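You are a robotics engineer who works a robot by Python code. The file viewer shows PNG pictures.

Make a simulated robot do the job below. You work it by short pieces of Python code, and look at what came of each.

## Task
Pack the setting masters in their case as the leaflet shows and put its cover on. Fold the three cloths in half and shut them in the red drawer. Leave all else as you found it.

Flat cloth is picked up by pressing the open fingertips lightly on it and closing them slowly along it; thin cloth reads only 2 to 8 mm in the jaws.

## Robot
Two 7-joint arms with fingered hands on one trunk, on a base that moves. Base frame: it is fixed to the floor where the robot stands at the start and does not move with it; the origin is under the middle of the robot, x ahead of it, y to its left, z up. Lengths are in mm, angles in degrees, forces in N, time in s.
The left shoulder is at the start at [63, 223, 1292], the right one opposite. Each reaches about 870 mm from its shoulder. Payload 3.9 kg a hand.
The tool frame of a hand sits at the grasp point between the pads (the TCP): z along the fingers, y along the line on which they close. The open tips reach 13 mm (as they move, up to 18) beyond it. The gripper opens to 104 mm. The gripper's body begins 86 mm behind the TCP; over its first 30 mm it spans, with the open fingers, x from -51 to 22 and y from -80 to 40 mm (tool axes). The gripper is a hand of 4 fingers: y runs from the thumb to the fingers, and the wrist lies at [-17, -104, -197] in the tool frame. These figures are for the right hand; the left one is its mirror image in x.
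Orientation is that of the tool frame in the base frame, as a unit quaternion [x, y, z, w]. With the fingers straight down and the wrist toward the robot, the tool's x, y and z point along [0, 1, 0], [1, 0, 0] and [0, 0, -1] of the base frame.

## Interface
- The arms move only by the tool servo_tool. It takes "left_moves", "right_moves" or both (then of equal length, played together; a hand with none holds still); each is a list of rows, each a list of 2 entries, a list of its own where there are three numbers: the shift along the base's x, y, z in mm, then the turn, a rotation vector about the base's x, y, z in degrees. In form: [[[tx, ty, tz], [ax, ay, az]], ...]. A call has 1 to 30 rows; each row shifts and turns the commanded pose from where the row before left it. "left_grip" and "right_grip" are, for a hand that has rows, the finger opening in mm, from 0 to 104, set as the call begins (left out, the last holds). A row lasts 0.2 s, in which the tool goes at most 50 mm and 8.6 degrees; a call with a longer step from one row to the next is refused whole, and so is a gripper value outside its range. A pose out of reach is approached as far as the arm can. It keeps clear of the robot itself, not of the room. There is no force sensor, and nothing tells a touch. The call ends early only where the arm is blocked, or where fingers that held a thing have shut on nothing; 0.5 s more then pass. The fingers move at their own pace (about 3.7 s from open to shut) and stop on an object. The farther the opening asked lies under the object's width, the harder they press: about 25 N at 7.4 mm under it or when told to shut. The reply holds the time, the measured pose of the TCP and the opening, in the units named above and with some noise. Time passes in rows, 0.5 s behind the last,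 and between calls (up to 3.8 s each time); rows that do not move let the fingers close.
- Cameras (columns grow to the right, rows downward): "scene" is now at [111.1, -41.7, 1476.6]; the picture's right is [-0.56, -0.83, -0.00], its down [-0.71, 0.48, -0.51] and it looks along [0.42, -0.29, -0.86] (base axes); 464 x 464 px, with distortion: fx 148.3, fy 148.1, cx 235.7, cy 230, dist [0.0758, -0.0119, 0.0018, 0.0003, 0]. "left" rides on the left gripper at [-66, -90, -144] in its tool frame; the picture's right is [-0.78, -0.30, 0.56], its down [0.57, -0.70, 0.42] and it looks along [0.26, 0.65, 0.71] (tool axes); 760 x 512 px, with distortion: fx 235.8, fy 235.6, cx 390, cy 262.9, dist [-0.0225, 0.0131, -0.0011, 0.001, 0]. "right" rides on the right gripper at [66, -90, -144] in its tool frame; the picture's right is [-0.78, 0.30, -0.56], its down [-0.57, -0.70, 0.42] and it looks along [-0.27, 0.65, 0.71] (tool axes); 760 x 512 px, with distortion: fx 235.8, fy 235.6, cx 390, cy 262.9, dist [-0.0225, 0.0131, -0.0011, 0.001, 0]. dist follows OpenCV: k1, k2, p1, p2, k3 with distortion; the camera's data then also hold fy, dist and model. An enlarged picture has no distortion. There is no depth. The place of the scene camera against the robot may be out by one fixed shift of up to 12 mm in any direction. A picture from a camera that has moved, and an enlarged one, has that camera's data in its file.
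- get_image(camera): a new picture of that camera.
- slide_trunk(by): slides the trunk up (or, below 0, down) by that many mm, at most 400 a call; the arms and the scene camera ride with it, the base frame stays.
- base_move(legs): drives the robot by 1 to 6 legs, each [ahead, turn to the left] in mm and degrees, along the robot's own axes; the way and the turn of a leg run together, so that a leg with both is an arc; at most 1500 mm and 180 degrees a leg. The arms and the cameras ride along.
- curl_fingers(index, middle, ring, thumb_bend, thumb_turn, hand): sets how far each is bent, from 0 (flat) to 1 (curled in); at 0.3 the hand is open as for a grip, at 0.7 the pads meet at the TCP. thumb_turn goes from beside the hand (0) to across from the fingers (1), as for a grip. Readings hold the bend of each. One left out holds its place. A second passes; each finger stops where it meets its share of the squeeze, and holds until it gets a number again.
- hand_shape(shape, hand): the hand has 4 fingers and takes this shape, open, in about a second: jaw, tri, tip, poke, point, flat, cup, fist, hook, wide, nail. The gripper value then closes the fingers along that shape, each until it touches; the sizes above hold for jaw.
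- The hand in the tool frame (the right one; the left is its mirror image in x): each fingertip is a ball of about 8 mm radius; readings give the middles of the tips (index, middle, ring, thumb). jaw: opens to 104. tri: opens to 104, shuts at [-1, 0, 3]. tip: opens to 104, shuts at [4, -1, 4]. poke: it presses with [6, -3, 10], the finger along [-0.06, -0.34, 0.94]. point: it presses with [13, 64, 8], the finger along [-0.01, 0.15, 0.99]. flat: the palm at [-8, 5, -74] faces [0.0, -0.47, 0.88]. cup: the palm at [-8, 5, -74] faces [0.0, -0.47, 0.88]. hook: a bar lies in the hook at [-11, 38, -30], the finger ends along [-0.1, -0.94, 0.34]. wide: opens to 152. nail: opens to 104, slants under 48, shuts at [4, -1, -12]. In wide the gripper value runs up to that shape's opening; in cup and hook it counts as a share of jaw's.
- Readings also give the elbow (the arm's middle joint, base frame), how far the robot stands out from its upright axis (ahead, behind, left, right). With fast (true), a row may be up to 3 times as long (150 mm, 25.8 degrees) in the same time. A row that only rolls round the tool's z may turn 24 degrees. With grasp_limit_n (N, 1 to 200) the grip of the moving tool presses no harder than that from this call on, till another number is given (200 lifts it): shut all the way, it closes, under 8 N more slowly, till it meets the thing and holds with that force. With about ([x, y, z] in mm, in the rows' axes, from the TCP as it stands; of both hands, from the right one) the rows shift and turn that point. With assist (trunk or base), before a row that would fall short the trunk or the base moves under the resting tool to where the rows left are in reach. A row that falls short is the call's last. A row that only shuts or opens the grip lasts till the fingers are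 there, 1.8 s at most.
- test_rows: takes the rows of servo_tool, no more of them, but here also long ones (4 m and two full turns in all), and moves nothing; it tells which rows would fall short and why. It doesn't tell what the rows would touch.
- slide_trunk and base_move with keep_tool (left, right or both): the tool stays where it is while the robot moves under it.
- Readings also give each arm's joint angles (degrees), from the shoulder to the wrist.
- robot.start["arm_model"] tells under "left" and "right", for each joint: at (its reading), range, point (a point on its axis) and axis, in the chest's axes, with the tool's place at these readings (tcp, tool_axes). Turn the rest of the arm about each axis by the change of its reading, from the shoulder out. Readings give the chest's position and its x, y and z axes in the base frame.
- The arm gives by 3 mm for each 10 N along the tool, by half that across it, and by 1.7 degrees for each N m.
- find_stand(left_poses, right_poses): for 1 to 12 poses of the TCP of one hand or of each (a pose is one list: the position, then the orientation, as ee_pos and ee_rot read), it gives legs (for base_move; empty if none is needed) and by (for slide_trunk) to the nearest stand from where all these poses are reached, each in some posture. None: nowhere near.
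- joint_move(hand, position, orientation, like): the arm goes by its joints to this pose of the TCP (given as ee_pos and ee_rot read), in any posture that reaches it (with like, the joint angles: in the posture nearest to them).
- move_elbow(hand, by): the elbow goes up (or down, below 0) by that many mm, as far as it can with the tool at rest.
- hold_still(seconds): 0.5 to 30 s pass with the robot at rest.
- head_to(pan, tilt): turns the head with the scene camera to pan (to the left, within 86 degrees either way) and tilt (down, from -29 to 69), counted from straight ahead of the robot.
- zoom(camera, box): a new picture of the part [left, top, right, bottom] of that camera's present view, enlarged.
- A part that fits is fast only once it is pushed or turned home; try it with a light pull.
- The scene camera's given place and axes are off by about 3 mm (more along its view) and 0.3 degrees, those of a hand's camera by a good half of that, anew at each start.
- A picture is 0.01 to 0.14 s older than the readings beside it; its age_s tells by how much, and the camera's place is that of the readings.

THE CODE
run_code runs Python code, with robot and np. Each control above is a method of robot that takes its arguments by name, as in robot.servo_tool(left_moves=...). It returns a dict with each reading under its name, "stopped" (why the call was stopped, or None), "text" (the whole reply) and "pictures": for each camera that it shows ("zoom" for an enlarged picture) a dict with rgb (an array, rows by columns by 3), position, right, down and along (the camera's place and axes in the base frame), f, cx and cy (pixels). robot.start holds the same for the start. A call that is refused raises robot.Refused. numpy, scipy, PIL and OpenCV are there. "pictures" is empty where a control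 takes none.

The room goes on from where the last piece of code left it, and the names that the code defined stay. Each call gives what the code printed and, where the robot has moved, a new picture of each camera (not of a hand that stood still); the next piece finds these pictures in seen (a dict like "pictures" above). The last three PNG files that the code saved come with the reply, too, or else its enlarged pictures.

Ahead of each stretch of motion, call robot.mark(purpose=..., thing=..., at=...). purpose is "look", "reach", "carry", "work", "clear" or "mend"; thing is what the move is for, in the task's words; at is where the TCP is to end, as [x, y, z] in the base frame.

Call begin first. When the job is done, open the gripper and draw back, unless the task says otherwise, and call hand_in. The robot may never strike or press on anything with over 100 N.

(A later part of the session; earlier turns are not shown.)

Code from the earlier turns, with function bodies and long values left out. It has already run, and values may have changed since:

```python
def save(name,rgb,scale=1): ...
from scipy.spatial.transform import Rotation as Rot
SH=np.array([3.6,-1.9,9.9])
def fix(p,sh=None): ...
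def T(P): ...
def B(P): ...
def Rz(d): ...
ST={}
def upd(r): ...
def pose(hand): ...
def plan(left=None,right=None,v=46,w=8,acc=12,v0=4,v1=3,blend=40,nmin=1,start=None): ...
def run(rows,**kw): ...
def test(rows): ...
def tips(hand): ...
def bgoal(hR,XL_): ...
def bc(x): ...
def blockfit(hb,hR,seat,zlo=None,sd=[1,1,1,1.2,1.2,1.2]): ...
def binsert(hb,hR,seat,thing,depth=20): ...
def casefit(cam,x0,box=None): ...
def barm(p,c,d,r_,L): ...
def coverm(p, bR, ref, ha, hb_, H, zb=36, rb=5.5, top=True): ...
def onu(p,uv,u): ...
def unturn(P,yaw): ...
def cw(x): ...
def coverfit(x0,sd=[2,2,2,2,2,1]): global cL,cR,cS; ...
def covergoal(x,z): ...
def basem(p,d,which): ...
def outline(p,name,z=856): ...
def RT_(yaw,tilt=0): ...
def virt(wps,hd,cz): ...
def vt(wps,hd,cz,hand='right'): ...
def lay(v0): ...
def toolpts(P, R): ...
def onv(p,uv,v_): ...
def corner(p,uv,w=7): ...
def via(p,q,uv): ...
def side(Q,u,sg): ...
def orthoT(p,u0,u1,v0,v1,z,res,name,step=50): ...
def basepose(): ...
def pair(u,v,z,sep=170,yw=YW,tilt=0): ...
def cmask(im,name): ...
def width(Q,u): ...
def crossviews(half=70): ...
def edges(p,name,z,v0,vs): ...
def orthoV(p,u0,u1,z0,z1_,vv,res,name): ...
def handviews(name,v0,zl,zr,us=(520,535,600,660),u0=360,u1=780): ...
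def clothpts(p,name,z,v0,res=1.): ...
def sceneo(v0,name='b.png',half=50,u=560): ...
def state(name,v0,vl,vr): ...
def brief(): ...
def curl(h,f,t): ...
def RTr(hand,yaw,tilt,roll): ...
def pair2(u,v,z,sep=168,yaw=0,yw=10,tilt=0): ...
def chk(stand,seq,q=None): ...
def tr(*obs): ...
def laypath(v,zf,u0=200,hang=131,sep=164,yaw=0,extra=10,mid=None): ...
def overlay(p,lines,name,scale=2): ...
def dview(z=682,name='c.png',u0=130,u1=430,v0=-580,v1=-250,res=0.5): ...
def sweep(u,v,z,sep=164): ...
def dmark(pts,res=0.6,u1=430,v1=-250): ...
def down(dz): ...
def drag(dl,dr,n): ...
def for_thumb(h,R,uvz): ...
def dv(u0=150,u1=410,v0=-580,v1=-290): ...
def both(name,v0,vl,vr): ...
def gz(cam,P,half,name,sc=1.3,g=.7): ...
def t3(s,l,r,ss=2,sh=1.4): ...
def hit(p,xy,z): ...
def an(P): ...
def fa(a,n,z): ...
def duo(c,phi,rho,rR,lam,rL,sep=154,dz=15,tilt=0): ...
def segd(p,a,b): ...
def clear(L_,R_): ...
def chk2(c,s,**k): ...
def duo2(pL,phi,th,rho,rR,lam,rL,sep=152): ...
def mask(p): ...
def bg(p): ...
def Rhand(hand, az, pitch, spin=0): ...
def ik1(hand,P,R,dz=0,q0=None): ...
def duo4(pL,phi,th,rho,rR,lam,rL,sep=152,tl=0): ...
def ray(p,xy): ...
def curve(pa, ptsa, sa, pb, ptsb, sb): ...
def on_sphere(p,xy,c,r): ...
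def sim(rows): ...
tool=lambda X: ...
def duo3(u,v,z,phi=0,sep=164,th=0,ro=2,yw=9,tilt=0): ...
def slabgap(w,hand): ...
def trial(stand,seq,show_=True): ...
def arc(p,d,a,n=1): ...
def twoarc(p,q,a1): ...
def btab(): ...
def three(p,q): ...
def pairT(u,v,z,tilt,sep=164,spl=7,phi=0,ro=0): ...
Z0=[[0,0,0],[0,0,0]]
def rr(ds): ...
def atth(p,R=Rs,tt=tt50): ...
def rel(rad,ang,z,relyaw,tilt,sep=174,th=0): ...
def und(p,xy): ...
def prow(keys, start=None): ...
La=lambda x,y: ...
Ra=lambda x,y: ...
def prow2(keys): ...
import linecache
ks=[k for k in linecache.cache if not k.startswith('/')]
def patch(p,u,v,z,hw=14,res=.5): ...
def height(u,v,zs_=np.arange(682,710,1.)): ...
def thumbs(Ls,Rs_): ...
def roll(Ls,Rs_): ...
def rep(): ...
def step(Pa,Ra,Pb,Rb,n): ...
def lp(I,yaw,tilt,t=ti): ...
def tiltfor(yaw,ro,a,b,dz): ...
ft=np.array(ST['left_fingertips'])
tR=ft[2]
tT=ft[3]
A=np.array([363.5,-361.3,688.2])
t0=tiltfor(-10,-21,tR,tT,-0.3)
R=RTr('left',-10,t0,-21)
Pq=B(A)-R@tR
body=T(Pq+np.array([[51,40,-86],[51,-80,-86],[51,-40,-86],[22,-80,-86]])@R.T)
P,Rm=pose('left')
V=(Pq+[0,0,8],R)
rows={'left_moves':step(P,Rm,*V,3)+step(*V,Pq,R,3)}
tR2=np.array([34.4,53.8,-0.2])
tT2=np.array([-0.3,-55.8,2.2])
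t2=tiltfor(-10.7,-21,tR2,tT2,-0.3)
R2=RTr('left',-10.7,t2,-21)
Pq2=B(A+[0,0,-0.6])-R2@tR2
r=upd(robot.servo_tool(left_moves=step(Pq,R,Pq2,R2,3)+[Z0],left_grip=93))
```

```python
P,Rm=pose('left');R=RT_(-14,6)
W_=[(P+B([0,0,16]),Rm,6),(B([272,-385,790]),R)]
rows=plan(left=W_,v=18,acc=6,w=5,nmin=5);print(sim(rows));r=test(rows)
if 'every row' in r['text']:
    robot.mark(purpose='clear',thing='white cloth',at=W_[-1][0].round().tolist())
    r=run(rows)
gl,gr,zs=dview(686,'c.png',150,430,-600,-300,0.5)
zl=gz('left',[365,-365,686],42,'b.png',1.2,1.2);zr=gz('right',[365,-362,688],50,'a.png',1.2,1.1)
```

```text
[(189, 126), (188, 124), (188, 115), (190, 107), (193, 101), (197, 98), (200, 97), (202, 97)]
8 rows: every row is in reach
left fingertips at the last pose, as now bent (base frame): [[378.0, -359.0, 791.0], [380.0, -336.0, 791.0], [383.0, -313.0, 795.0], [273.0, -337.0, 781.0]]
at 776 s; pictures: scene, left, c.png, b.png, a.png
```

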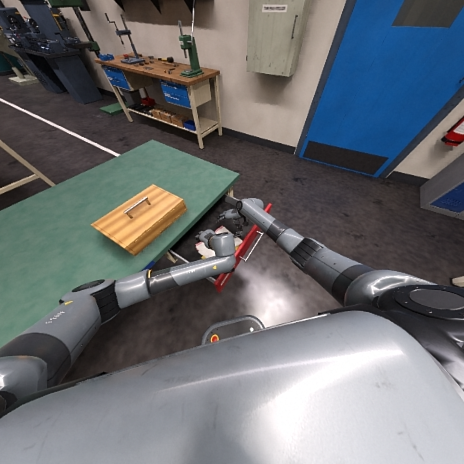

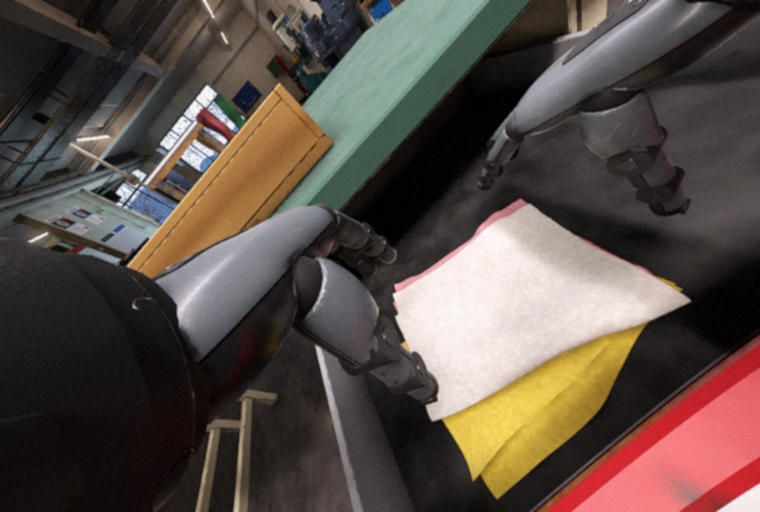

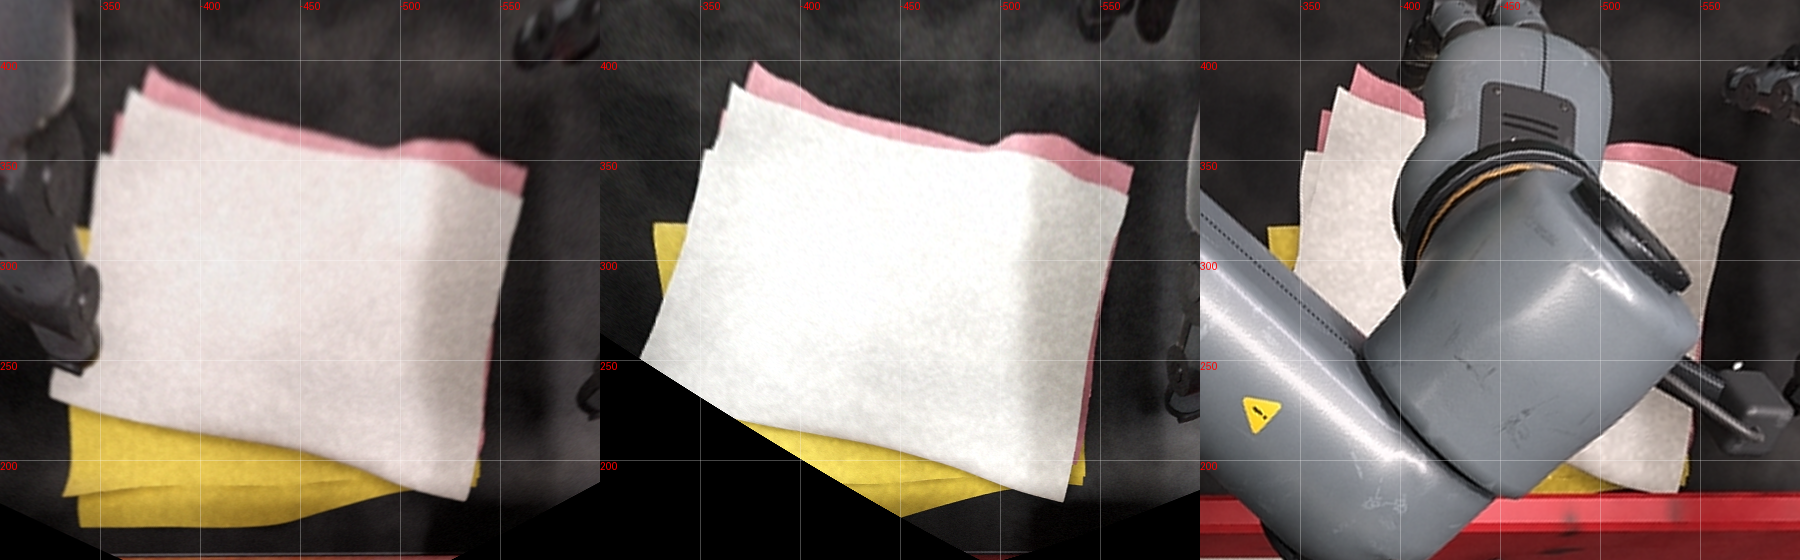

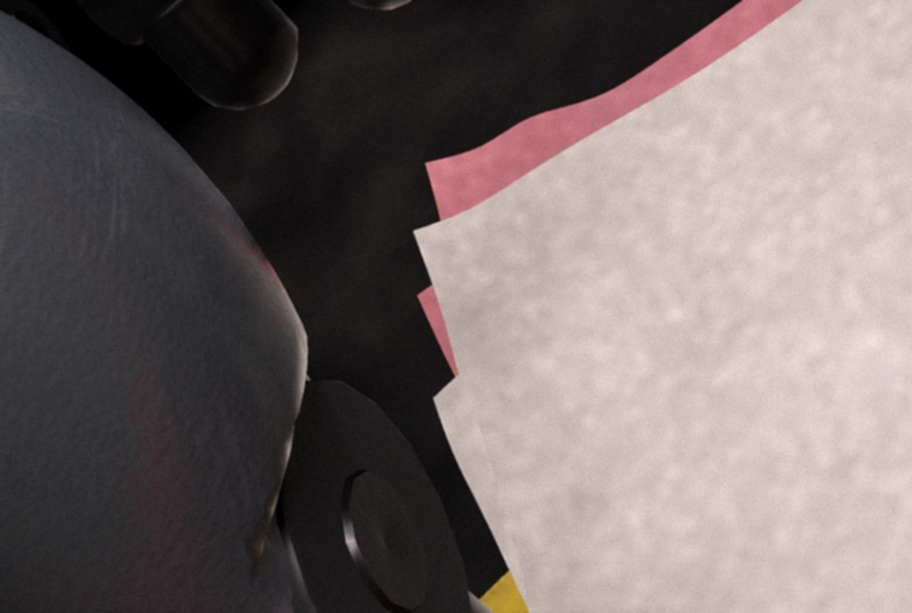

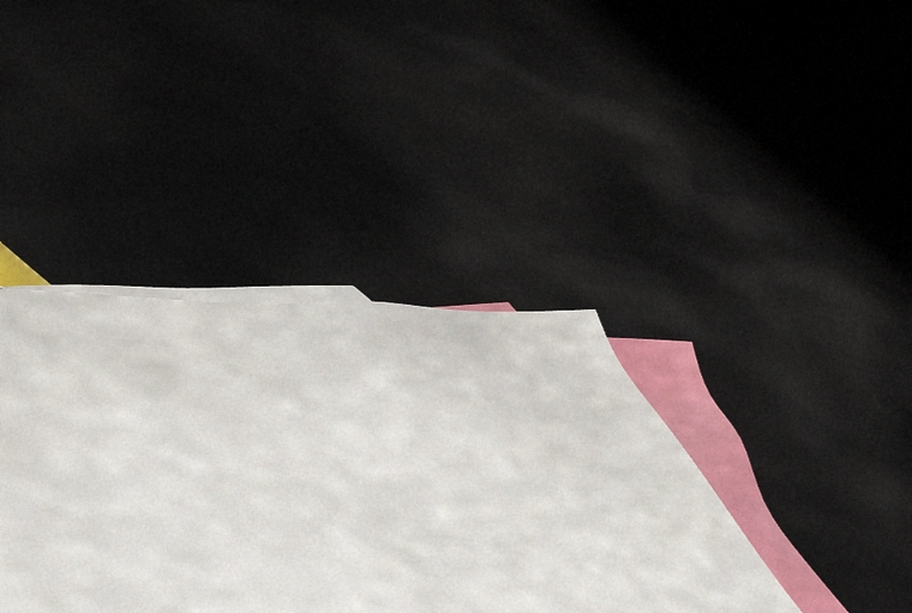

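```python
Rp=RT_(-10,60)
Wr=[(pose('right')[0]+B([-8,0,90]),RT_(5,8),35),(B([215,-520,885]),RT_(-5,22),45),(B([85,-385,865]),RT_(-10,45),45),(B([80,-345,745]),Rp,25),(B([104,-345,735]),Rp)]
Wl=[(pose('left')[0]+B([0,10,85]),RT_(-20,8),40),(B([310,-190,1010]),RT_(-40,20))]
rowsX=plan(left=Wl,right=Wr,v=42,w=7.5,acc=12,v1=5)
print(sim(rowsX));r=test(rowsX)
S={h:list(pose(h)) for h in('left','right')}
pts=np.array([[0,-60,3],[0,-25,10],[-31,22,10],[0,-70,-86],[-17,-104,-197],[66,-90,-144]])
for i,m in enumerate(rowsX['right_moves']):
    S['right']=[S['right'][0]+m[0],Rot.from_rotvec(np.radians(m[1])).as_matrix()@S['right'][1]]
    if i%2==1: print(i,T(S['right'][0]+pts@S['right'][1].T).round().astype(int).tolist())
push={'right_moves':rowsX['right_moves']+[[B([290/8,0,0]).tolist(),[0,0,0]]]*8}
push['left_moves']=rowsX['left_moves']+[Z0]*8
r=test(push)
print([ik1('right',[u,-345,735],Rp) for u in(104,250,396)])
zs=gz('scene',[140,-400,760],30,'a.png',1.6,.8);fs=fix(zs,Rz(ST['robot x, y, heading'][2])@SH)
```

```text
[(201, 93), (198, 88), (195, 81), (187, 67), (178, 59), (179, 67), (186, 90), (199, 124), (218, 134), (241, 152), (270, 182), (303, 227), (336, 272), (365, 310), (375, 326), (377, 331)]
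16 rows: left hand would fall short: row 12, 13, 14, 15, 16 (row 12: the arm would meet the robot's body; short by 13.0 mm and 1.0 degrees; the last pose is in reach with the trunk moved by 100.0 mm; with assist the robot looks for a place from which the rows are in reach)
left fingertips at the last pose, as now bent (base frame): [[373.0, -181.0, 1025.0], [385.0, -161.0, 1025.0], [397.0, -141.0, 1030.0], [292.0, -116.0, 989.0]]
right fingertips at the last pose, as now bent (base frame): [[185.0, -313.0, 805.0], [191.0, -339.0, 806.0], [184.0, -364.0, 805.0], [117.0, -327.0, 677.0]]
1 [[231, -579, 735], [266, -574, 731], [317, -598, 734], [214, -585, 823], [173, -613, 929], [180, -526, 881]]
3 [[217, -568, 799], [252, -565, 798], [301, -593, 806], [192, -569, 885], [141, -590, 989], [158, -505, 939]]
5 [[173, -526, 844], [208, -528, 849], [251, -561, 865], [134, -524, 925], [65, -537, 1019], [100, -456, 973]]
7 [[122, -470, 846], [155, -474, 857], [192, -509, 881], [69, -463, 919], [-16, -470, 998], [31, -392, 959]]
9 [[73, -411, 829], [104, -416, 846], [135, -452, 876], [9, -401, 892], [-89, -403, 956], [-32, -328, 924]]
11 [[48, -364, 774], [75, -369, 796], [99, -405, 833], [-26, -351, 823], [-134, -350, 868], [-71, -276, 845]]
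13 [[53, -343, 700], [76, -347, 727], [95, -382, 767], [-27, -329, 738], [-141, -326, 766], [-75, -253, 750]]
15 [[77, -340, 682], [100, -344, 708], [118, -379, 749], [-4, -326, 717], [-118, -323, 743], [-52, -251, 729]]
24 rows: left hand would fall short: row 12, 13, 14, 15, 16 (row 12: the arm would meet the robot's body; short by 13.0 mm and 1.0 degrees; the last pose is in reach with the trunk moved by 100.0 mm; with assist the robot looks for a place from which the rows are in reach)
left fingertips at the last pose, as now bent (base frame): [[373.0, -181.0, 1025.0], [385.0, -161.0, 1025.0], [397.0, -141.0, 1030.0], [292.0, -116.0, 989.0]]
right fingertips at the last pose, as now bent (base frame): [[473.0, -272.0, 805.0], [478.0, -297.0, 806.0], [471.0, -323.0, 805.0], [404.0, -286.0, 677.0]]
[(np.float64(0.1), array([ -39.,   -8.,    1.,  100.,  115.,  -60., -126.]), array([-273., -104.,  971.]), array([-118., -323.,  743.])), (np.float64(0.0), array([ -22.,  -16.,   -4.,   88.,  108.,  -47., -129.]), array([-194., -140.,  947.]), array([  28., -323.,  743.])), (np.float64(0.0), array([ 18.,   1., -58.,  56.,  49.,  37., -29.]), array([-114., -306.,  944.]), array([ 174., -323.,  743.]))]
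at 776 s; pictures: scene, a.png
```

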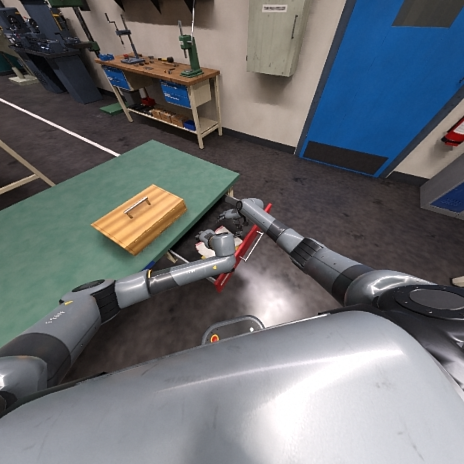

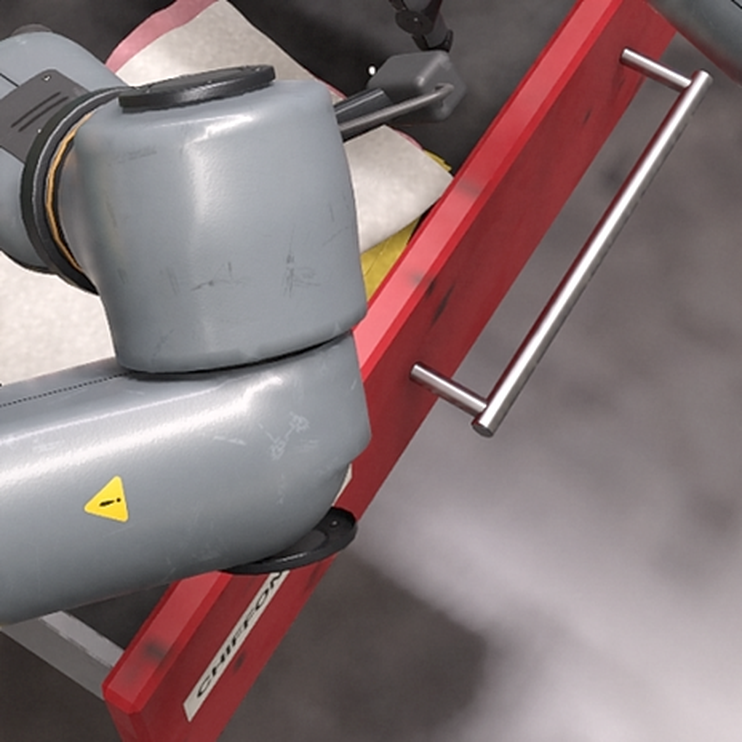

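```python
for z in(738,742,746): print(z,[hit(fs,(x/1.6,y/1.6),z)[:2].round(1).tolist() for x,y in[(484,430),(704,76),(416,372),(626,56)]])
q=ST['right_joint angles']
for tl_,yw,v in((45,0,-470),(35,0,-470),(35,-8,-460),(30,0,-450)):
    q0=q;o=[]
    for u in(70,105,250,387):
        e,q0,el,wr=ik1('right',[u,v,739],RT_(yw,tl_),q0=q0);o.append((float(e),q0.astype(int).tolist()))
    print(tl_,yw,v,o,slabgap((B([387,v,739]),RT_(yw,tl_)),'right'))
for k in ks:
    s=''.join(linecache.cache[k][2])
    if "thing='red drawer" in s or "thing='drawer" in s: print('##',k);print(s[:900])
```

```text
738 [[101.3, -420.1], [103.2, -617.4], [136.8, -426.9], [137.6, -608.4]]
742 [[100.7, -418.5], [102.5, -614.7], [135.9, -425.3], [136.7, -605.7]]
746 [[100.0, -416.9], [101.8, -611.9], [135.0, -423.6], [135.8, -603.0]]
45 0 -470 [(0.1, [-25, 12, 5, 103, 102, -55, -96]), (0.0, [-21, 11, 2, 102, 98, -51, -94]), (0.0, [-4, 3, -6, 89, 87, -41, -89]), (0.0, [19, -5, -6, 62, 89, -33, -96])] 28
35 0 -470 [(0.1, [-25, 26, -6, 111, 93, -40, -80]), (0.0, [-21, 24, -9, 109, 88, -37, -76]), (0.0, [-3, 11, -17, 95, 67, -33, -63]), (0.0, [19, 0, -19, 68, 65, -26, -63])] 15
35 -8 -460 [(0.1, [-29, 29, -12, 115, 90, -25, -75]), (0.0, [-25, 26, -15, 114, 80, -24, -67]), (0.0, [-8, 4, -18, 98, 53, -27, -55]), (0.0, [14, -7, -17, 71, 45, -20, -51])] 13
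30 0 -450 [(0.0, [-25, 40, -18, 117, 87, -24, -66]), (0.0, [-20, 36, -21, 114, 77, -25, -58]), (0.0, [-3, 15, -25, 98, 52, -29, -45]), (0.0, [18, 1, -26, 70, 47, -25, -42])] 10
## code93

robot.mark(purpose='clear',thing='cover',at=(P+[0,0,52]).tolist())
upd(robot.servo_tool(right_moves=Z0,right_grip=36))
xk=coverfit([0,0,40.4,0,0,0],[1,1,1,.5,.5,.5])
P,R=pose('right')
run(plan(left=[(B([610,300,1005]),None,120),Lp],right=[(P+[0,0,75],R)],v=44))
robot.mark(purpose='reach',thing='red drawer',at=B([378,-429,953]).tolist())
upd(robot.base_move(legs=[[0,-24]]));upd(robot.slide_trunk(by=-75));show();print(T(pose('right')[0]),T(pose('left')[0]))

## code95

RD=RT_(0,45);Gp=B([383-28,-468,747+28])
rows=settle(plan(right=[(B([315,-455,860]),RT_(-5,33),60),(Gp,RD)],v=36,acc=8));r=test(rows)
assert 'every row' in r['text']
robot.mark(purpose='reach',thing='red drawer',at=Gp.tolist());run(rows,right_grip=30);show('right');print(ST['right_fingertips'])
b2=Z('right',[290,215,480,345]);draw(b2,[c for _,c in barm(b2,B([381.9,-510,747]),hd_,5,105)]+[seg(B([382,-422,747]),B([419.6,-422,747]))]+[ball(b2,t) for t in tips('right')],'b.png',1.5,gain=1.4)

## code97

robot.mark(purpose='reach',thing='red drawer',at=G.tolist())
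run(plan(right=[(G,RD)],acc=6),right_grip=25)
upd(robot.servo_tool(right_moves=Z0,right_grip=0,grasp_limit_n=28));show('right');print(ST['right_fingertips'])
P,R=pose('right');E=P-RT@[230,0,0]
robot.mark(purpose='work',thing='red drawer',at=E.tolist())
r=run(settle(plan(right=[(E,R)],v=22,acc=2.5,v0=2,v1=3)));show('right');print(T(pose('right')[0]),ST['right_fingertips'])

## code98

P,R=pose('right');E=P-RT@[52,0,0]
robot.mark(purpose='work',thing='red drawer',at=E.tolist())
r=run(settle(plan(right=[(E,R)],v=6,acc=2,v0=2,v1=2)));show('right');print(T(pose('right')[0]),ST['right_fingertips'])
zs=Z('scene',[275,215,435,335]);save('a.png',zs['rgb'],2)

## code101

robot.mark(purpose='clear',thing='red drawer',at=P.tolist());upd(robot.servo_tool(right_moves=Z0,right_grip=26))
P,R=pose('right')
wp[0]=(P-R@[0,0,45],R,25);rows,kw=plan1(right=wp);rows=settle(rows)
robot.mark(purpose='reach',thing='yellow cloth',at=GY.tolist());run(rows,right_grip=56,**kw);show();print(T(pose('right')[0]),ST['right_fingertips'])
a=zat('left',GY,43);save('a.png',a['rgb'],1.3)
at 776 s; pictures: none, as the robot has not moved
```

```python
print(pose('left')); print(pose('right')); print(btab())
print({k:v for k,v in ST.items() if k not in('pictures','text')})
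```

```text
(array([ 324.7, -341.2,  788.7]), array([[ 0.1,  1. ,  0.1],
       [ 1. , -0.1, -0. ],
       [ 0. ,  0.1, -1. ]]))
(array([ 372. , -522.8,  713.8]), array([[-0.3,  1. ,  0. ],
       [ 1. ,  0.3,  0.1],
       [ 0.1,  0.1, -1. ]]))
[-92.1 -43.8 -45.8]
{'stopped': None, 'time': 775.9, 'left_ee_pos': [324.7, -341.2, 788.7], 'left_ee_rot': [0.74, 0.671, 0.038, 0.037], 'left_finger_gap': 93.2, 'left_shape': 'jaw', 'left_bend': [0.34, 0.34, 0.34, 0.33, 0.98], 'left_fingertips': [[-12.1, 54.4, 4.2], [10.7, 54.0, 4.3], [33.6, 54.5, 0.9], [-0.2, -55.0, 2.8]], 'left_joint angles': [39.0, 25.1, -78.8, 98.7, 3.4, -99.1, 113.7], 'left_elbow': [308.7, 15.2, 1012.0], 'right_ee_pos': [372.0, -522.8, 713.8], 'right_ee_rot': [0.591, 0.805, 0.048, -0.007], 'right_finger_gap': 131.0, 'right_shape': 'fingers', 'right_bend': [0.17, 0.17, 0.17, 0.14, 0.99], 'right_fingertips': [[13.7, 77.2, -7.2], [-11.1, 80.3, -1.8], [-37.0, 76.5, -6.8], [-1.7, -67.8, -2.0]], 'right_joint angles': [36.2, 16.7, -29.5, 55.7, 62.8, -50.7, -43.6], 'right_elbow': [-32.8, -438.1, 1007.0], 'trunk travel left (down, up)': [-669.0, 271.0], 'robot x, y, heading': [-84.8, -56.6, -37.5], 'stands out': [730.0, 240.0, 360.0, 350.0], 'chest position': [-86.4, -57.3, 1216.1], 'chest axes': [[0.7943, -0.6075, -0.0001], [0.6075, 0.7943, -0.0001], [0.0001, 0.0, 1.0]], 'head pan, tilt': [-11.9, 54.9], 'arm_model': {'left': {'at': [-19.58, 5.25, -68.7, 120.98, -46.32, -85.64, 53.67], 'range': [[-66.0, 170.0], [-23.0, 147.0], [-147.0, 147.0], [2.0, 144.0], [-164.0, 164.0], [-115.0, 115.0], [-172.0, 172.0]], 'point': [[69.9, 153.8, 0.0], [63.0, 222.9, 1.2], [34.6, 229.4, -80.5], [-19.6, 218.0, -277.5], [34.7, 119.0, -271.7], [194.1, -29.6, -171.8], [227.4, -29.9, -215.6]], 'axis': [[0.0, -0.9554, -0.2954], [0.9422,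 0.099, -0.3201], [0.3278, -0.0746, 0.9418], [-0.8526, -0.4527, 0.2609], [-0.5176, 0.8002, -0.303], [-0.6406, -0.5972, -0.4828], [-0.6049, 0.0052, 0.7963]], 'slides': [False, False, False, False, False, False, False], 'tcp': [299.3, -47.8, -367.8], 'tool_axes': [[-0.0016, 1.0, -0.0077], [1.0, 0.0016, 0.0039], [0.0039, -0.0077, -1.0]]}, 'right': {'at': [-41.58, 89.07, -5.32, 117.9, 25.19, -20.24, 60.2], 'range': [[-66.0, 170.0], [-23.0, 147.0], [-147.0, 147.0], [2.0, 144.0], [-164.0, 164.0], [-115.0, 115.0], [-172.0, 172.0]], 'point': [[69.9, -153.3, 0.1], [56.3, -221.3, 5.1], [38.4, -306.0, 10.2], [17.0, -509.3, 1.1], [97.9, -505.8, -77.9], [303.3, -469.0, -195.9], [336.3, -469.5, -239.9]], 'axis': [[0.0, -0.9553, 0.2957], [-0.7481, 0.1962, 0.6339], [-0.2064, -0.9767, 0.0588], [0.6974, -0.1047, 0.709], [0.7031, 0.2915, -0.6486], [0.6901, -0.4994, 0.5238], [0.6005, -0.0088, -0.7996]], 'slides': [False, False, False, False, False, False, False], 'tcp': [407.6, -454.1, -392.7], 'tool_axes': [[0.0076, 1.0, -0.0054], [1.0, -0.0076, -0.0016], [-0.0017, -0.0053, -1.0]]}}, "left joints allow a turn about the tool's z of": [130.0, -30.0], "right joints allow a turn about the tool's z of": [30.0, -20.0], 'taken': '', 'stopped in row 7 (left hand)': 'the held thing left the tool; the commanded pose is now the measured one', 'stopped in row 3 (right hand)': 'the held thing left the tool; the commanded pose is now the measured one'}
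at 776 s; pictures: none, as the robot has not moved
```

```python
a=robot.get_image(camera='scene');s=a['pictures']['scene'];save('sc.png',s['rgb'],2)
z1=gz('scene',np.array([200,-500,750.]),90,'z1.png',1.3,.8)
```

```text
at 776 s; pictures: sc.png, z1.png
```

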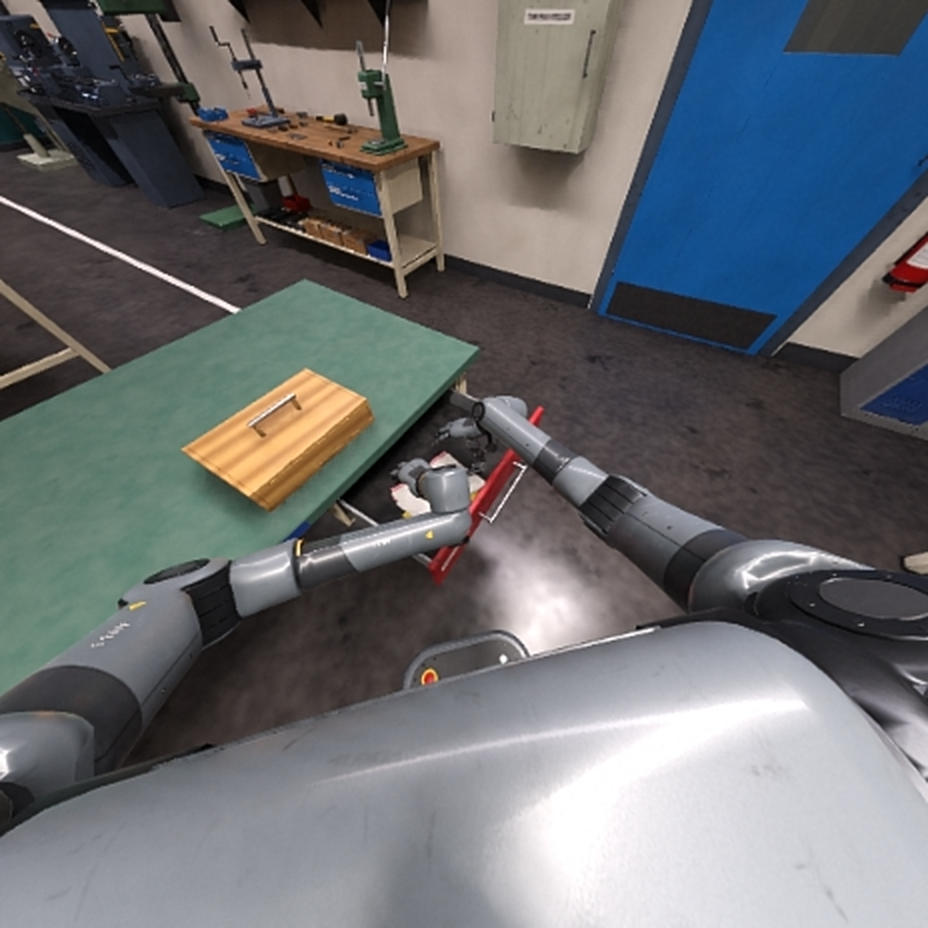

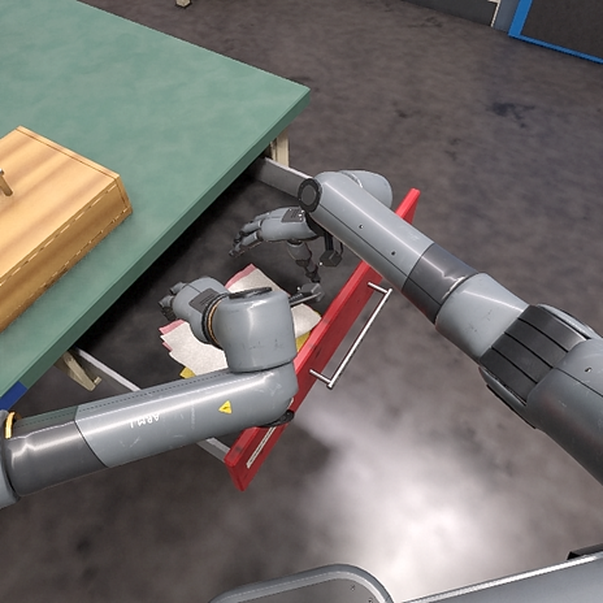

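```python
Rh=RT_(0,45);zt=Rh[:,2]
Ph=np.array([105,-470,739.]);zT=T(B(Ph)+zt)-Ph;print(zT)
pre=Ph-45*zT;print(pre)
for P,y,t in(((330,-290,1000),-40,10),((330,-230,1000),-40,10),((340,-200,1000),-30,10),((320,-260,1000),-30,10),((350,-220,1020),-45,10)):
    print(P,y,ik1('left',np.array(P,float),RT_(y,t)))
for P,t in(((290,-565,800),4),((215,-520,885),15),((120,-490,880),30),((70,-470,830),42),(pre,45),(Ph,45),((387,-470,739),45)):
    print(P,t,ik1('right',np.array(P,float),RT_(0,t)))
Lw=[(B([272,-383,880]),RT_(-16,6),40),(B([340,-220,1000]),RT_(-35,10))]
Rw=[(B([288,-566,810]),RT_(8,5),40),(B([215,-525,885]),RT_(4,18),50),(B([75,-478,878]),RT_(0,38),50),(B([62,-470,795]),Rh,20),(B(pre),Rh)]
rows=plan(left=Lw,right=Rw);r=test(rows);print(sim(rows))
# fingertip clearance to the drawer front
P,R=pose('right')
for m in rows['right_moves']:
    P=P+m[0];R=Rot.from_rotvec(np.radians(m[1])).as_matrix()@R
    print(T(P).round(),[T(P+R@np.array(q)).round().astype(int).tolist() for q in([0,60,4],[0,-60,1],[0,22,5],[0,-22,4],[66,-90,-144])])
```

```text
[ 0.7 -0.  -0.7]
[  73.2 -470.   770.8]
(330, -290, 1000) -40 (np.float64(0.0), array([ 21.,  48., -43., 143.,   6., -97.,  69.]), array([ 339.,  111., 1033.]), array([ 236., -189., 1176.]))
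(330, -230, 1000) -40 (np.float64(1.7), array([-14., -22., -28., 143., -36., -88.,  -1.]), array([  7.,  -0., 954.]), array([ 236., -129., 1176.]))
(340, -200, 1000) -30 (np.float64(7.8), array([-16., -22., -29., 143., -44., -87.,   7.]), array([  1.,   5., 955.]), array([ 230., -117., 1176.]))
(320, -260, 1000) -30 (np.float64(0.0), array([  11.,   30.,  -41.,  143.,  -13., -108.,   60.]), array([262.,  94., 966.]), array([ 210., -177., 1176.]))
(350, -220, 1020) -45 (np.float64(11.7), array([ -2., -22., -17., 143., -28., -96.,  -8.]), array([ 46., -32., 950.]), array([ 265., -111., 1196.]))
(290, -565, 800) 4 (np.float64(0.0), array([ 27.,  19., -26.,  82.,  42., -58., -19.]), array([-138., -416.,  983.]), array([ 173., -582.,  989.]))
(215, -520, 885) 15 (np.float64(0.0), array([  7.,  23., -17., 115.,  41., -64., -18.]), array([-230., -368.,  952.]), array([  64., -537., 1048.]))
(120, -490, 880) 30 (np.float64(0.0), array([-19.,  23.,  -5., 130.,  61., -52., -40.]), array([-329., -274.,  955.]), array([ -69., -507.,  999.]))
(70, -470, 830) 42 (np.float64(0.0), array([-30.,  13.,   5., 124.,  88., -53., -75.]), array([-337., -199.,  961.]), array([-139., -487.,  907.]))
[  73.2 -470.   770.8] 45 (np.float64(0.0), array([-27.,  11.,   6., 110.,  97., -55., -90.]), array([-317., -205.,  951.]), array([-140., -487.,  837.]))
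[ 105. -470.  739.] 45 (np.float64(0.0), array([-21.,  16.,  -1., 102., 104., -47., -95.]), array([-317., -242.,  948.]), array([-108., -487.,  805.]))
(387, -470, 739) 45 (np.float64(0.0), array([ 19.,  -4.,  -7.,  62.,  90., -32., -96.]), array([ -96., -315.,  952.]), array([ 174., -487.,  805.]))
13 rows: left hand would fall short: row 13 (row 13: the arm would meet the robot's body; short by 3.0 mm and 0.0 degrees; the last pose is in reach with the trunk moved by -50.0 mm; with assist the robot looks for a place from which the rows are in reach)
left fingertips at the last pose, as now bent (base frame): [[411.0, -204.0, 1006.0], [422.0, -183.0, 1006.0], [432.0, -163.0, 1010.0], [321.0, -145.0, 988.0]]
right fingertips at the last pose, as now bent (base frame): [[187.0, -434.0, 830.0], [197.0, -457.0, 829.0], [195.0, -484.0, 830.0], [92.0, -464.0, 724.0]]
[(200, 93), (196, 87), (191, 77), (180, 62), (179, 70), (198, 108), (234, 149), (280, 188), (331, 240), (375, 295), (407, 338), (424, 361), (432, 371)]
[ 292. -571.  724.] [[352, -561, 724], [233, -580, 719], [314, -567, 720], [271, -574, 718], [184, -530, 865]]
[ 291. -569.  746.] [[351, -560, 746], [232, -578, 740], [313, -566, 742], [270, -572, 740], [183, -526, 885]]
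[ 289. -567.  779.] [[349, -559, 780], [230, -576, 773], [311, -564, 776], [268, -570, 774], [180, -520, 917]]
[ 275. -559.  820.] [[335, -551, 823], [216, -567, 812], [297, -556, 818], [254, -562, 813], [161, -507, 952]]
[ 247. -543.  852.] [[306, -537, 861], [189, -549, 838], [269, -541, 852], [226, -545, 844], [122, -489, 974]]
[ 212. -526.  876.] [[270, -522, 891], [155, -530, 856], [234, -524, 878], [192, -527, 865], [78, -469, 985]]
[ 170. -510.  883.] [[226, -507, 904], [116, -512, 857], [192, -509, 887], [151, -511, 870], [25, -450, 976]]
[ 126. -495.  881.] [[180, -494, 908], [75, -497, 849], [148, -495, 887], [109, -496, 866], [-26, -433, 958]]
[  85. -481.  870.] [[135, -481, 903], [38, -481, 832], [106, -481, 879], [70, -481, 853], [-74, -415, 929]]
[  68. -474.  831.] [[115, -474, 868], [24, -474, 791], [87, -474, 842], [54, -474, 814], [-95, -408, 878]]
[  64. -471.  799.] [[109, -471, 838], [22, -471, 756], [83, -471, 811], [51, -471, 781], [-102, -405, 838]]
[  69. -470.  779.] [[115, -470, 819], [28, -470, 736], [88, -470, 791], [57, -470, 761], [-96, -404, 817]]
[  73. -470.  771.] [[118, -470, 810], [31, -470, 728], [92, -470, 783], [60, -470, 752], [-92, -404, 809]]
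at 776 s; pictures: scene
```

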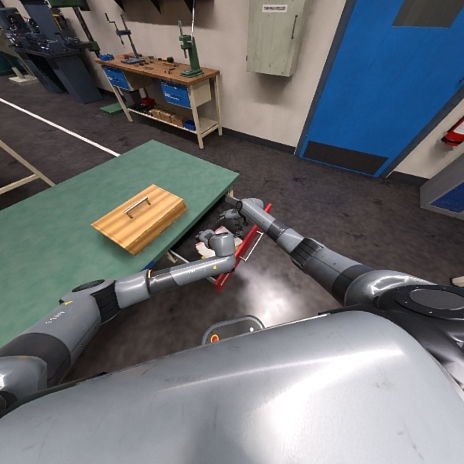

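```python
Lw=[(B([274,-378,880]),RT_(-18,6),40),(B([330,-265,955]),RT_(-35,10))]
Rw=[(B([288,-566,815]),RT_(8,5),40),(B([215,-525,888]),RT_(4,18),50),(B([75,-478,880]),RT_(0,38),50),(B([62,-470,795]),Rh,20),(B(pre),Rh)]
rows=plan(left=Lw,right=Rw,v0=7);r=test(rows);print(sim(rows))
if 'every row' in r['text']:
    robot.mark(purpose='reach',thing='handle of the red drawer',at=B(pre).tolist())
    r=run(rows,right_grip=30);print(r['stopped'],T(pose('left')[0]),T(pose('right')[0]),ST['right_finger_gap'],ST['right_shape'],ST['right_joint angles'])
    z1=gz('scene',np.array([230,-480,720.]),70,'z1.png',1.3,.8)
    z2=gz('right',np.array([102,-480,745.]),130,'z2.png',1.2,.7)
```

```text
13 rows: every row is in reach
left fingertips at the last pose, as now bent (base frame): [[408.0, -250.0, 961.0], [418.0, -229.0, 961.0], [429.0, -209.0, 965.0], [318.0, -190.0, 943.0]]
right fingertips at the last pose, as now bent (base frame): [[187.0, -434.0, 830.0], [197.0, -457.0, 829.0], [194.0, -484.0, 830.0], [91.0, -464.0, 724.0]]
[(200, 92), (195, 85), (189, 74), (178, 59), (170, 58), (181, 92), (214, 124), (256, 156), (299, 201), (334, 247), (359, 283), (372, 301), (377, 309)]
None [ 330.1 -264.2  954.9] [  73.5 -470.   770.9] 29.2 jaw [-26.7, 22.0, -0.3, 110.1, 107.2, -45.5, -92.1]
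at 779 s; pictures: scene, right, left, z1.png, z2.png
```

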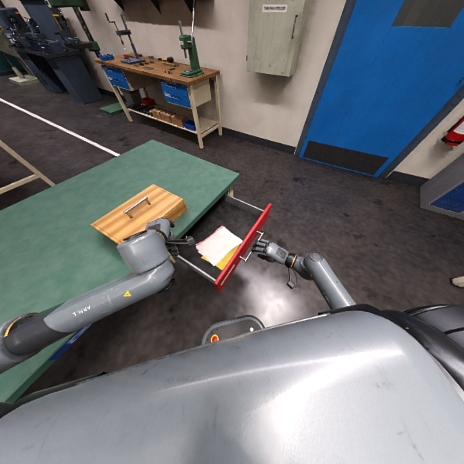

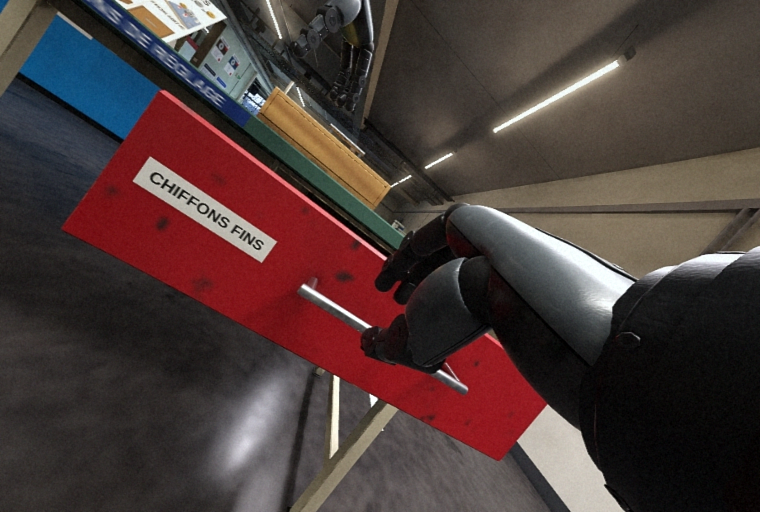

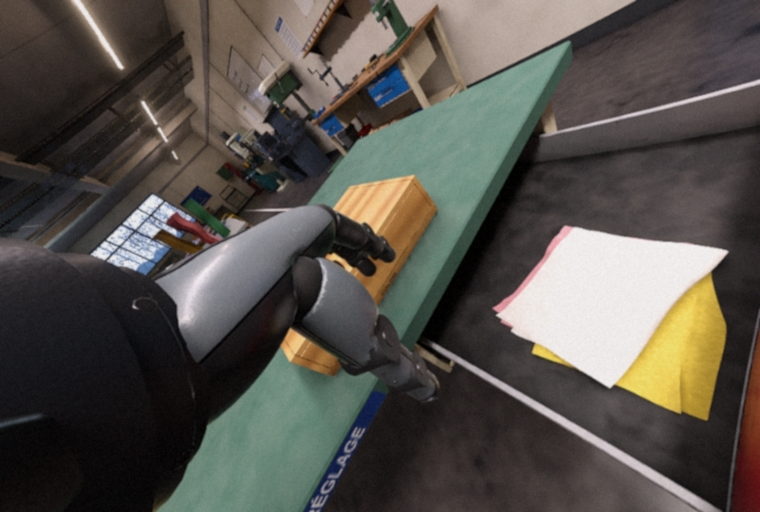

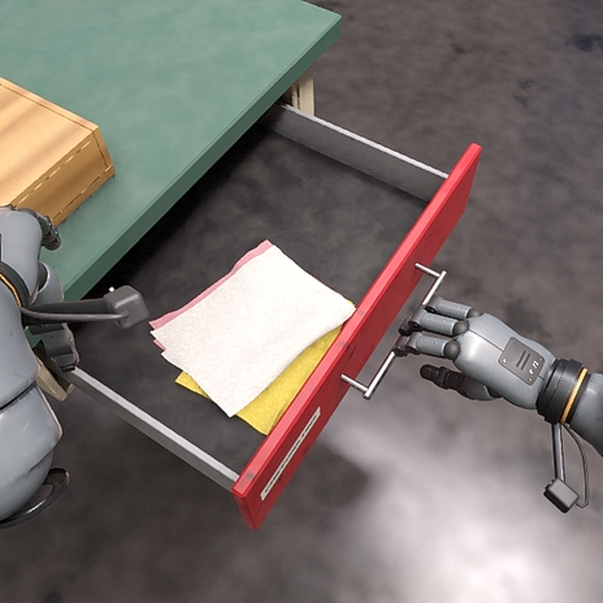

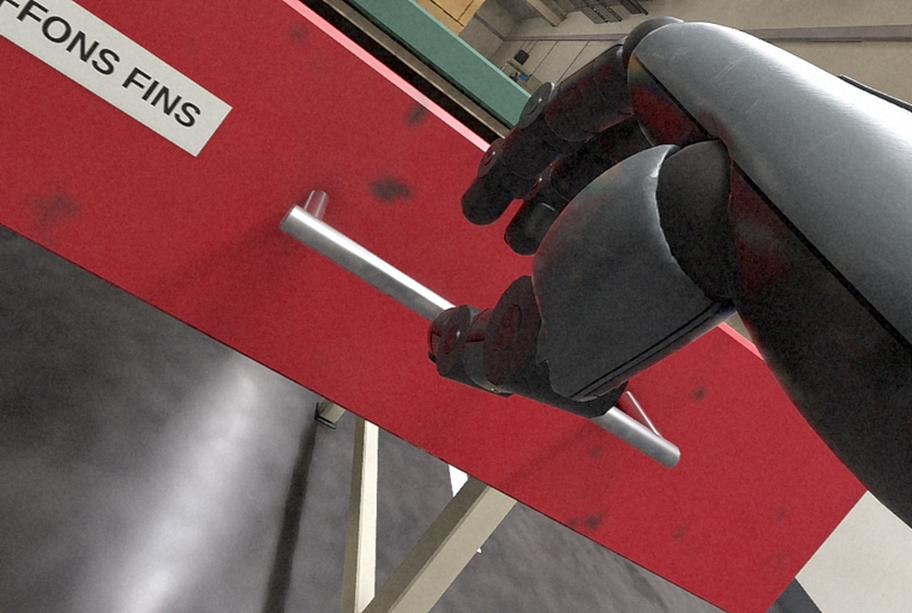

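```python
print(z1['rgb'].shape,z2['rgb'].shape)
fs=fix(z1,Rz(ST['robot x, y, heading'][2])@SH)
def ray_(p,xy):
    d=np.array(p['along'])+np.array(p['right'])*(xy[0]-p['cx'])/p['f']+np.array(p['down'])*(xy[1]-p['cy'])/p['f'];return np.array(p['position'],float),d/np.linalg.norm(d)
def tri_(rs):
    A=sum(np.eye(3)-np.outer(d,d) for o,d in rs);b=sum((np.eye(3)-np.outer(d,d))@o for o,d in rs);X=np.linalg.solve(A,b)
    return T(X).round(1),[round(np.linalg.norm(np.cross(X-o,d)),1) for o,d in rs]
print(tri_([ray_(fs,np.array([366,396])/1.3),ray_(z2,np.array([289,219])/1.2)]))
print(tri_([ray_(fs,np.array([444,272])/1.3),ray_(z2,np.array([675,458])/1.2)]))
print(tri_([ray_(fs,np.array([343,377])/1.3),ray_(z2,np.array([319,196])/1.2)]))
```

```text
(464, 464, 3) (511, 760, 3)
(array([ 101.4, -415.2,  741.1]), [np.float64(5.0), np.float64(5.0)])
(array([ 106. , -614.1,  738.6]), [np.float64(4.2), np.float64(4.2)])
(array([ 134.5, -420.2,  743.6]), [np.float64(4.7), np.float64(4.7)])
at 779 s; pictures: none, as the robot has not moved
```

```python
for xy in((289,219),(380,269),(440,305),(640,437),(675,458)):
    o,d=ray_(z2,np.array(xy)/1.2);a=T(o);b=T(o+d)-a;print(xy,(a+b*(101.5-a[0])/b[0]).round(1))
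```

```text
(289, 219) [ 101.5 -410.7  738.9]
(380, 269) [ 101.5 -447.1  741. ]
(440, 305) [ 101.5 -473.8  741.6]
(640, 437) [ 101.5 -582.3  739.2]
(675, 458) [ 101.5 -603.8  739.5]
at 779 s; pictures: none, as the robot has not moved
```

```python
Ph=np.array([105,-470,738.])
robot.mark(purpose='reach',thing='handle of the red drawer',at=B(Ph).tolist())
rows=plan(right=[(B(Ph),Rh)],v=20,v0=8)
r=run(rows,right_grip=30);print(r['stopped'],T(pose('right')[0]))
r=upd(robot.servo_tool(right_moves=[Z0],right_grip=0,grasp_limit_n=28));print(r['stopped'],T(pose('right')[0]),ST['right_finger_gap'],ST['right_fingertips'])
z2=gz('right',np.array([102,-470,741.]),90,'z2.png',1.2,.7)
Pe=np.array([385,-470,738.])
rows=plan(right=[(B(Pe),Rh)],v=24,acc=6,v0=3,v1=2);test(rows);print([round(np.linalg.norm(m[0])) for m in rows['right_moves']]);print(sim(rows))
```

```text
None [ 104.6 -470.1  737.7]
None [ 106.4 -470.   735.4] 1.6 [[6.6, 7.6, 3.8], [-10.8, 8.3, 3.2], [-30.2, 10.4, 0.4], [0.3, -7.0, 1.6]]
15 rows: every row is in reach
right fingertips at the last pose, as now bent (base frame): [[455.0, -402.0, 743.0], [457.0, -420.0, 743.0], [458.0, -439.0, 747.0], [444.0, -410.0, 734.0]]
[6, 12, 18, 23, 24, 24, 24, 24, 24, 24, 24, 22, 17, 11, 5]
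[(371, 317), (364, 313), (354, 308), (343, 302), (332, 298), (322, 295), (314, 293), (307, 284), (303, 268), (300, 252), (298, 238), (299, 226), (301, 217), (302, 212), (303, 209)]
at 782 s; pictures: scene, right, z2.png
```

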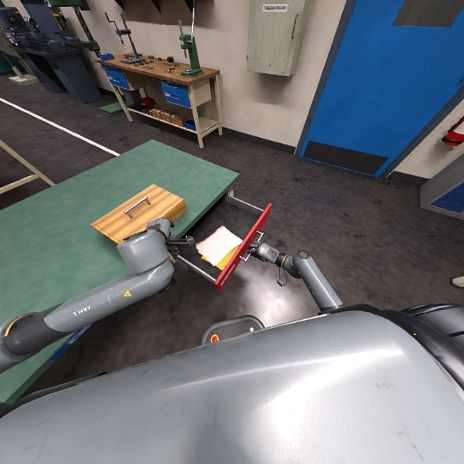

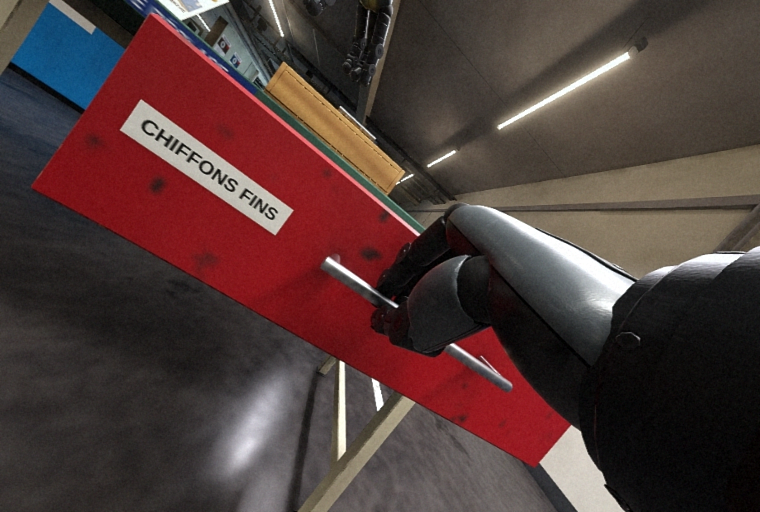

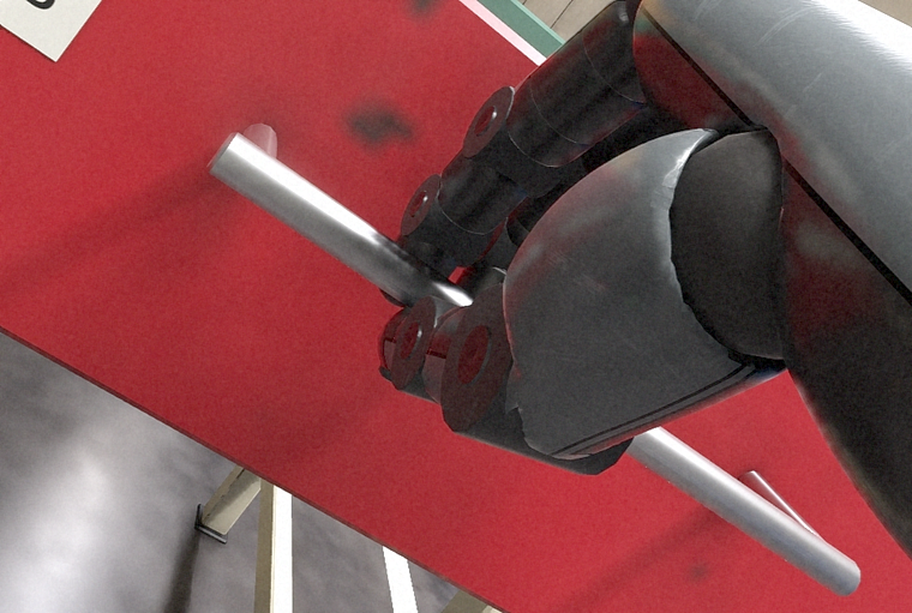

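```python
P0,R0_=pose('right');Pe=T(P0)+[279,0,0]
rows=plan(right=[(B(Pe),R0_)],v=24,acc=6,v0=3,v1=2)
robot.mark(purpose='work',thing='red drawer',at=B(Pe).tolist())
r=run(rows);print(r['stopped'],T(pose('right')[0]),ST['right_finger_gap'],ST['right_fingertips'],np.degrees((Rot.from_matrix(pose('right')[1])*Rot.from_matrix(R0_).inv()).as_rotvec()).round(1))
z1=gz('scene',np.array([410,-480,760.]),50,'z1.png',1.6,.8)
z2=gz('right',np.array([420,-300,790.]),90,'z2.png',1.2,.7)
z3=gz('left',np.array([400,-400,780.]),120,'z3.png',1.2,.7)
```

```text
None [ 380.8 -471.3  731.8] 0.3 [[7.1, 2.6, 1.9], [-11.3, 2.0, 0.9], [-30.0, 5.3, -1.1], [-0.1, -6.2, 0.8]] [ 0.2  0.2 -0.5]
at 786 s; pictures: scene, right, z1.png, z2.png, z3.png
```

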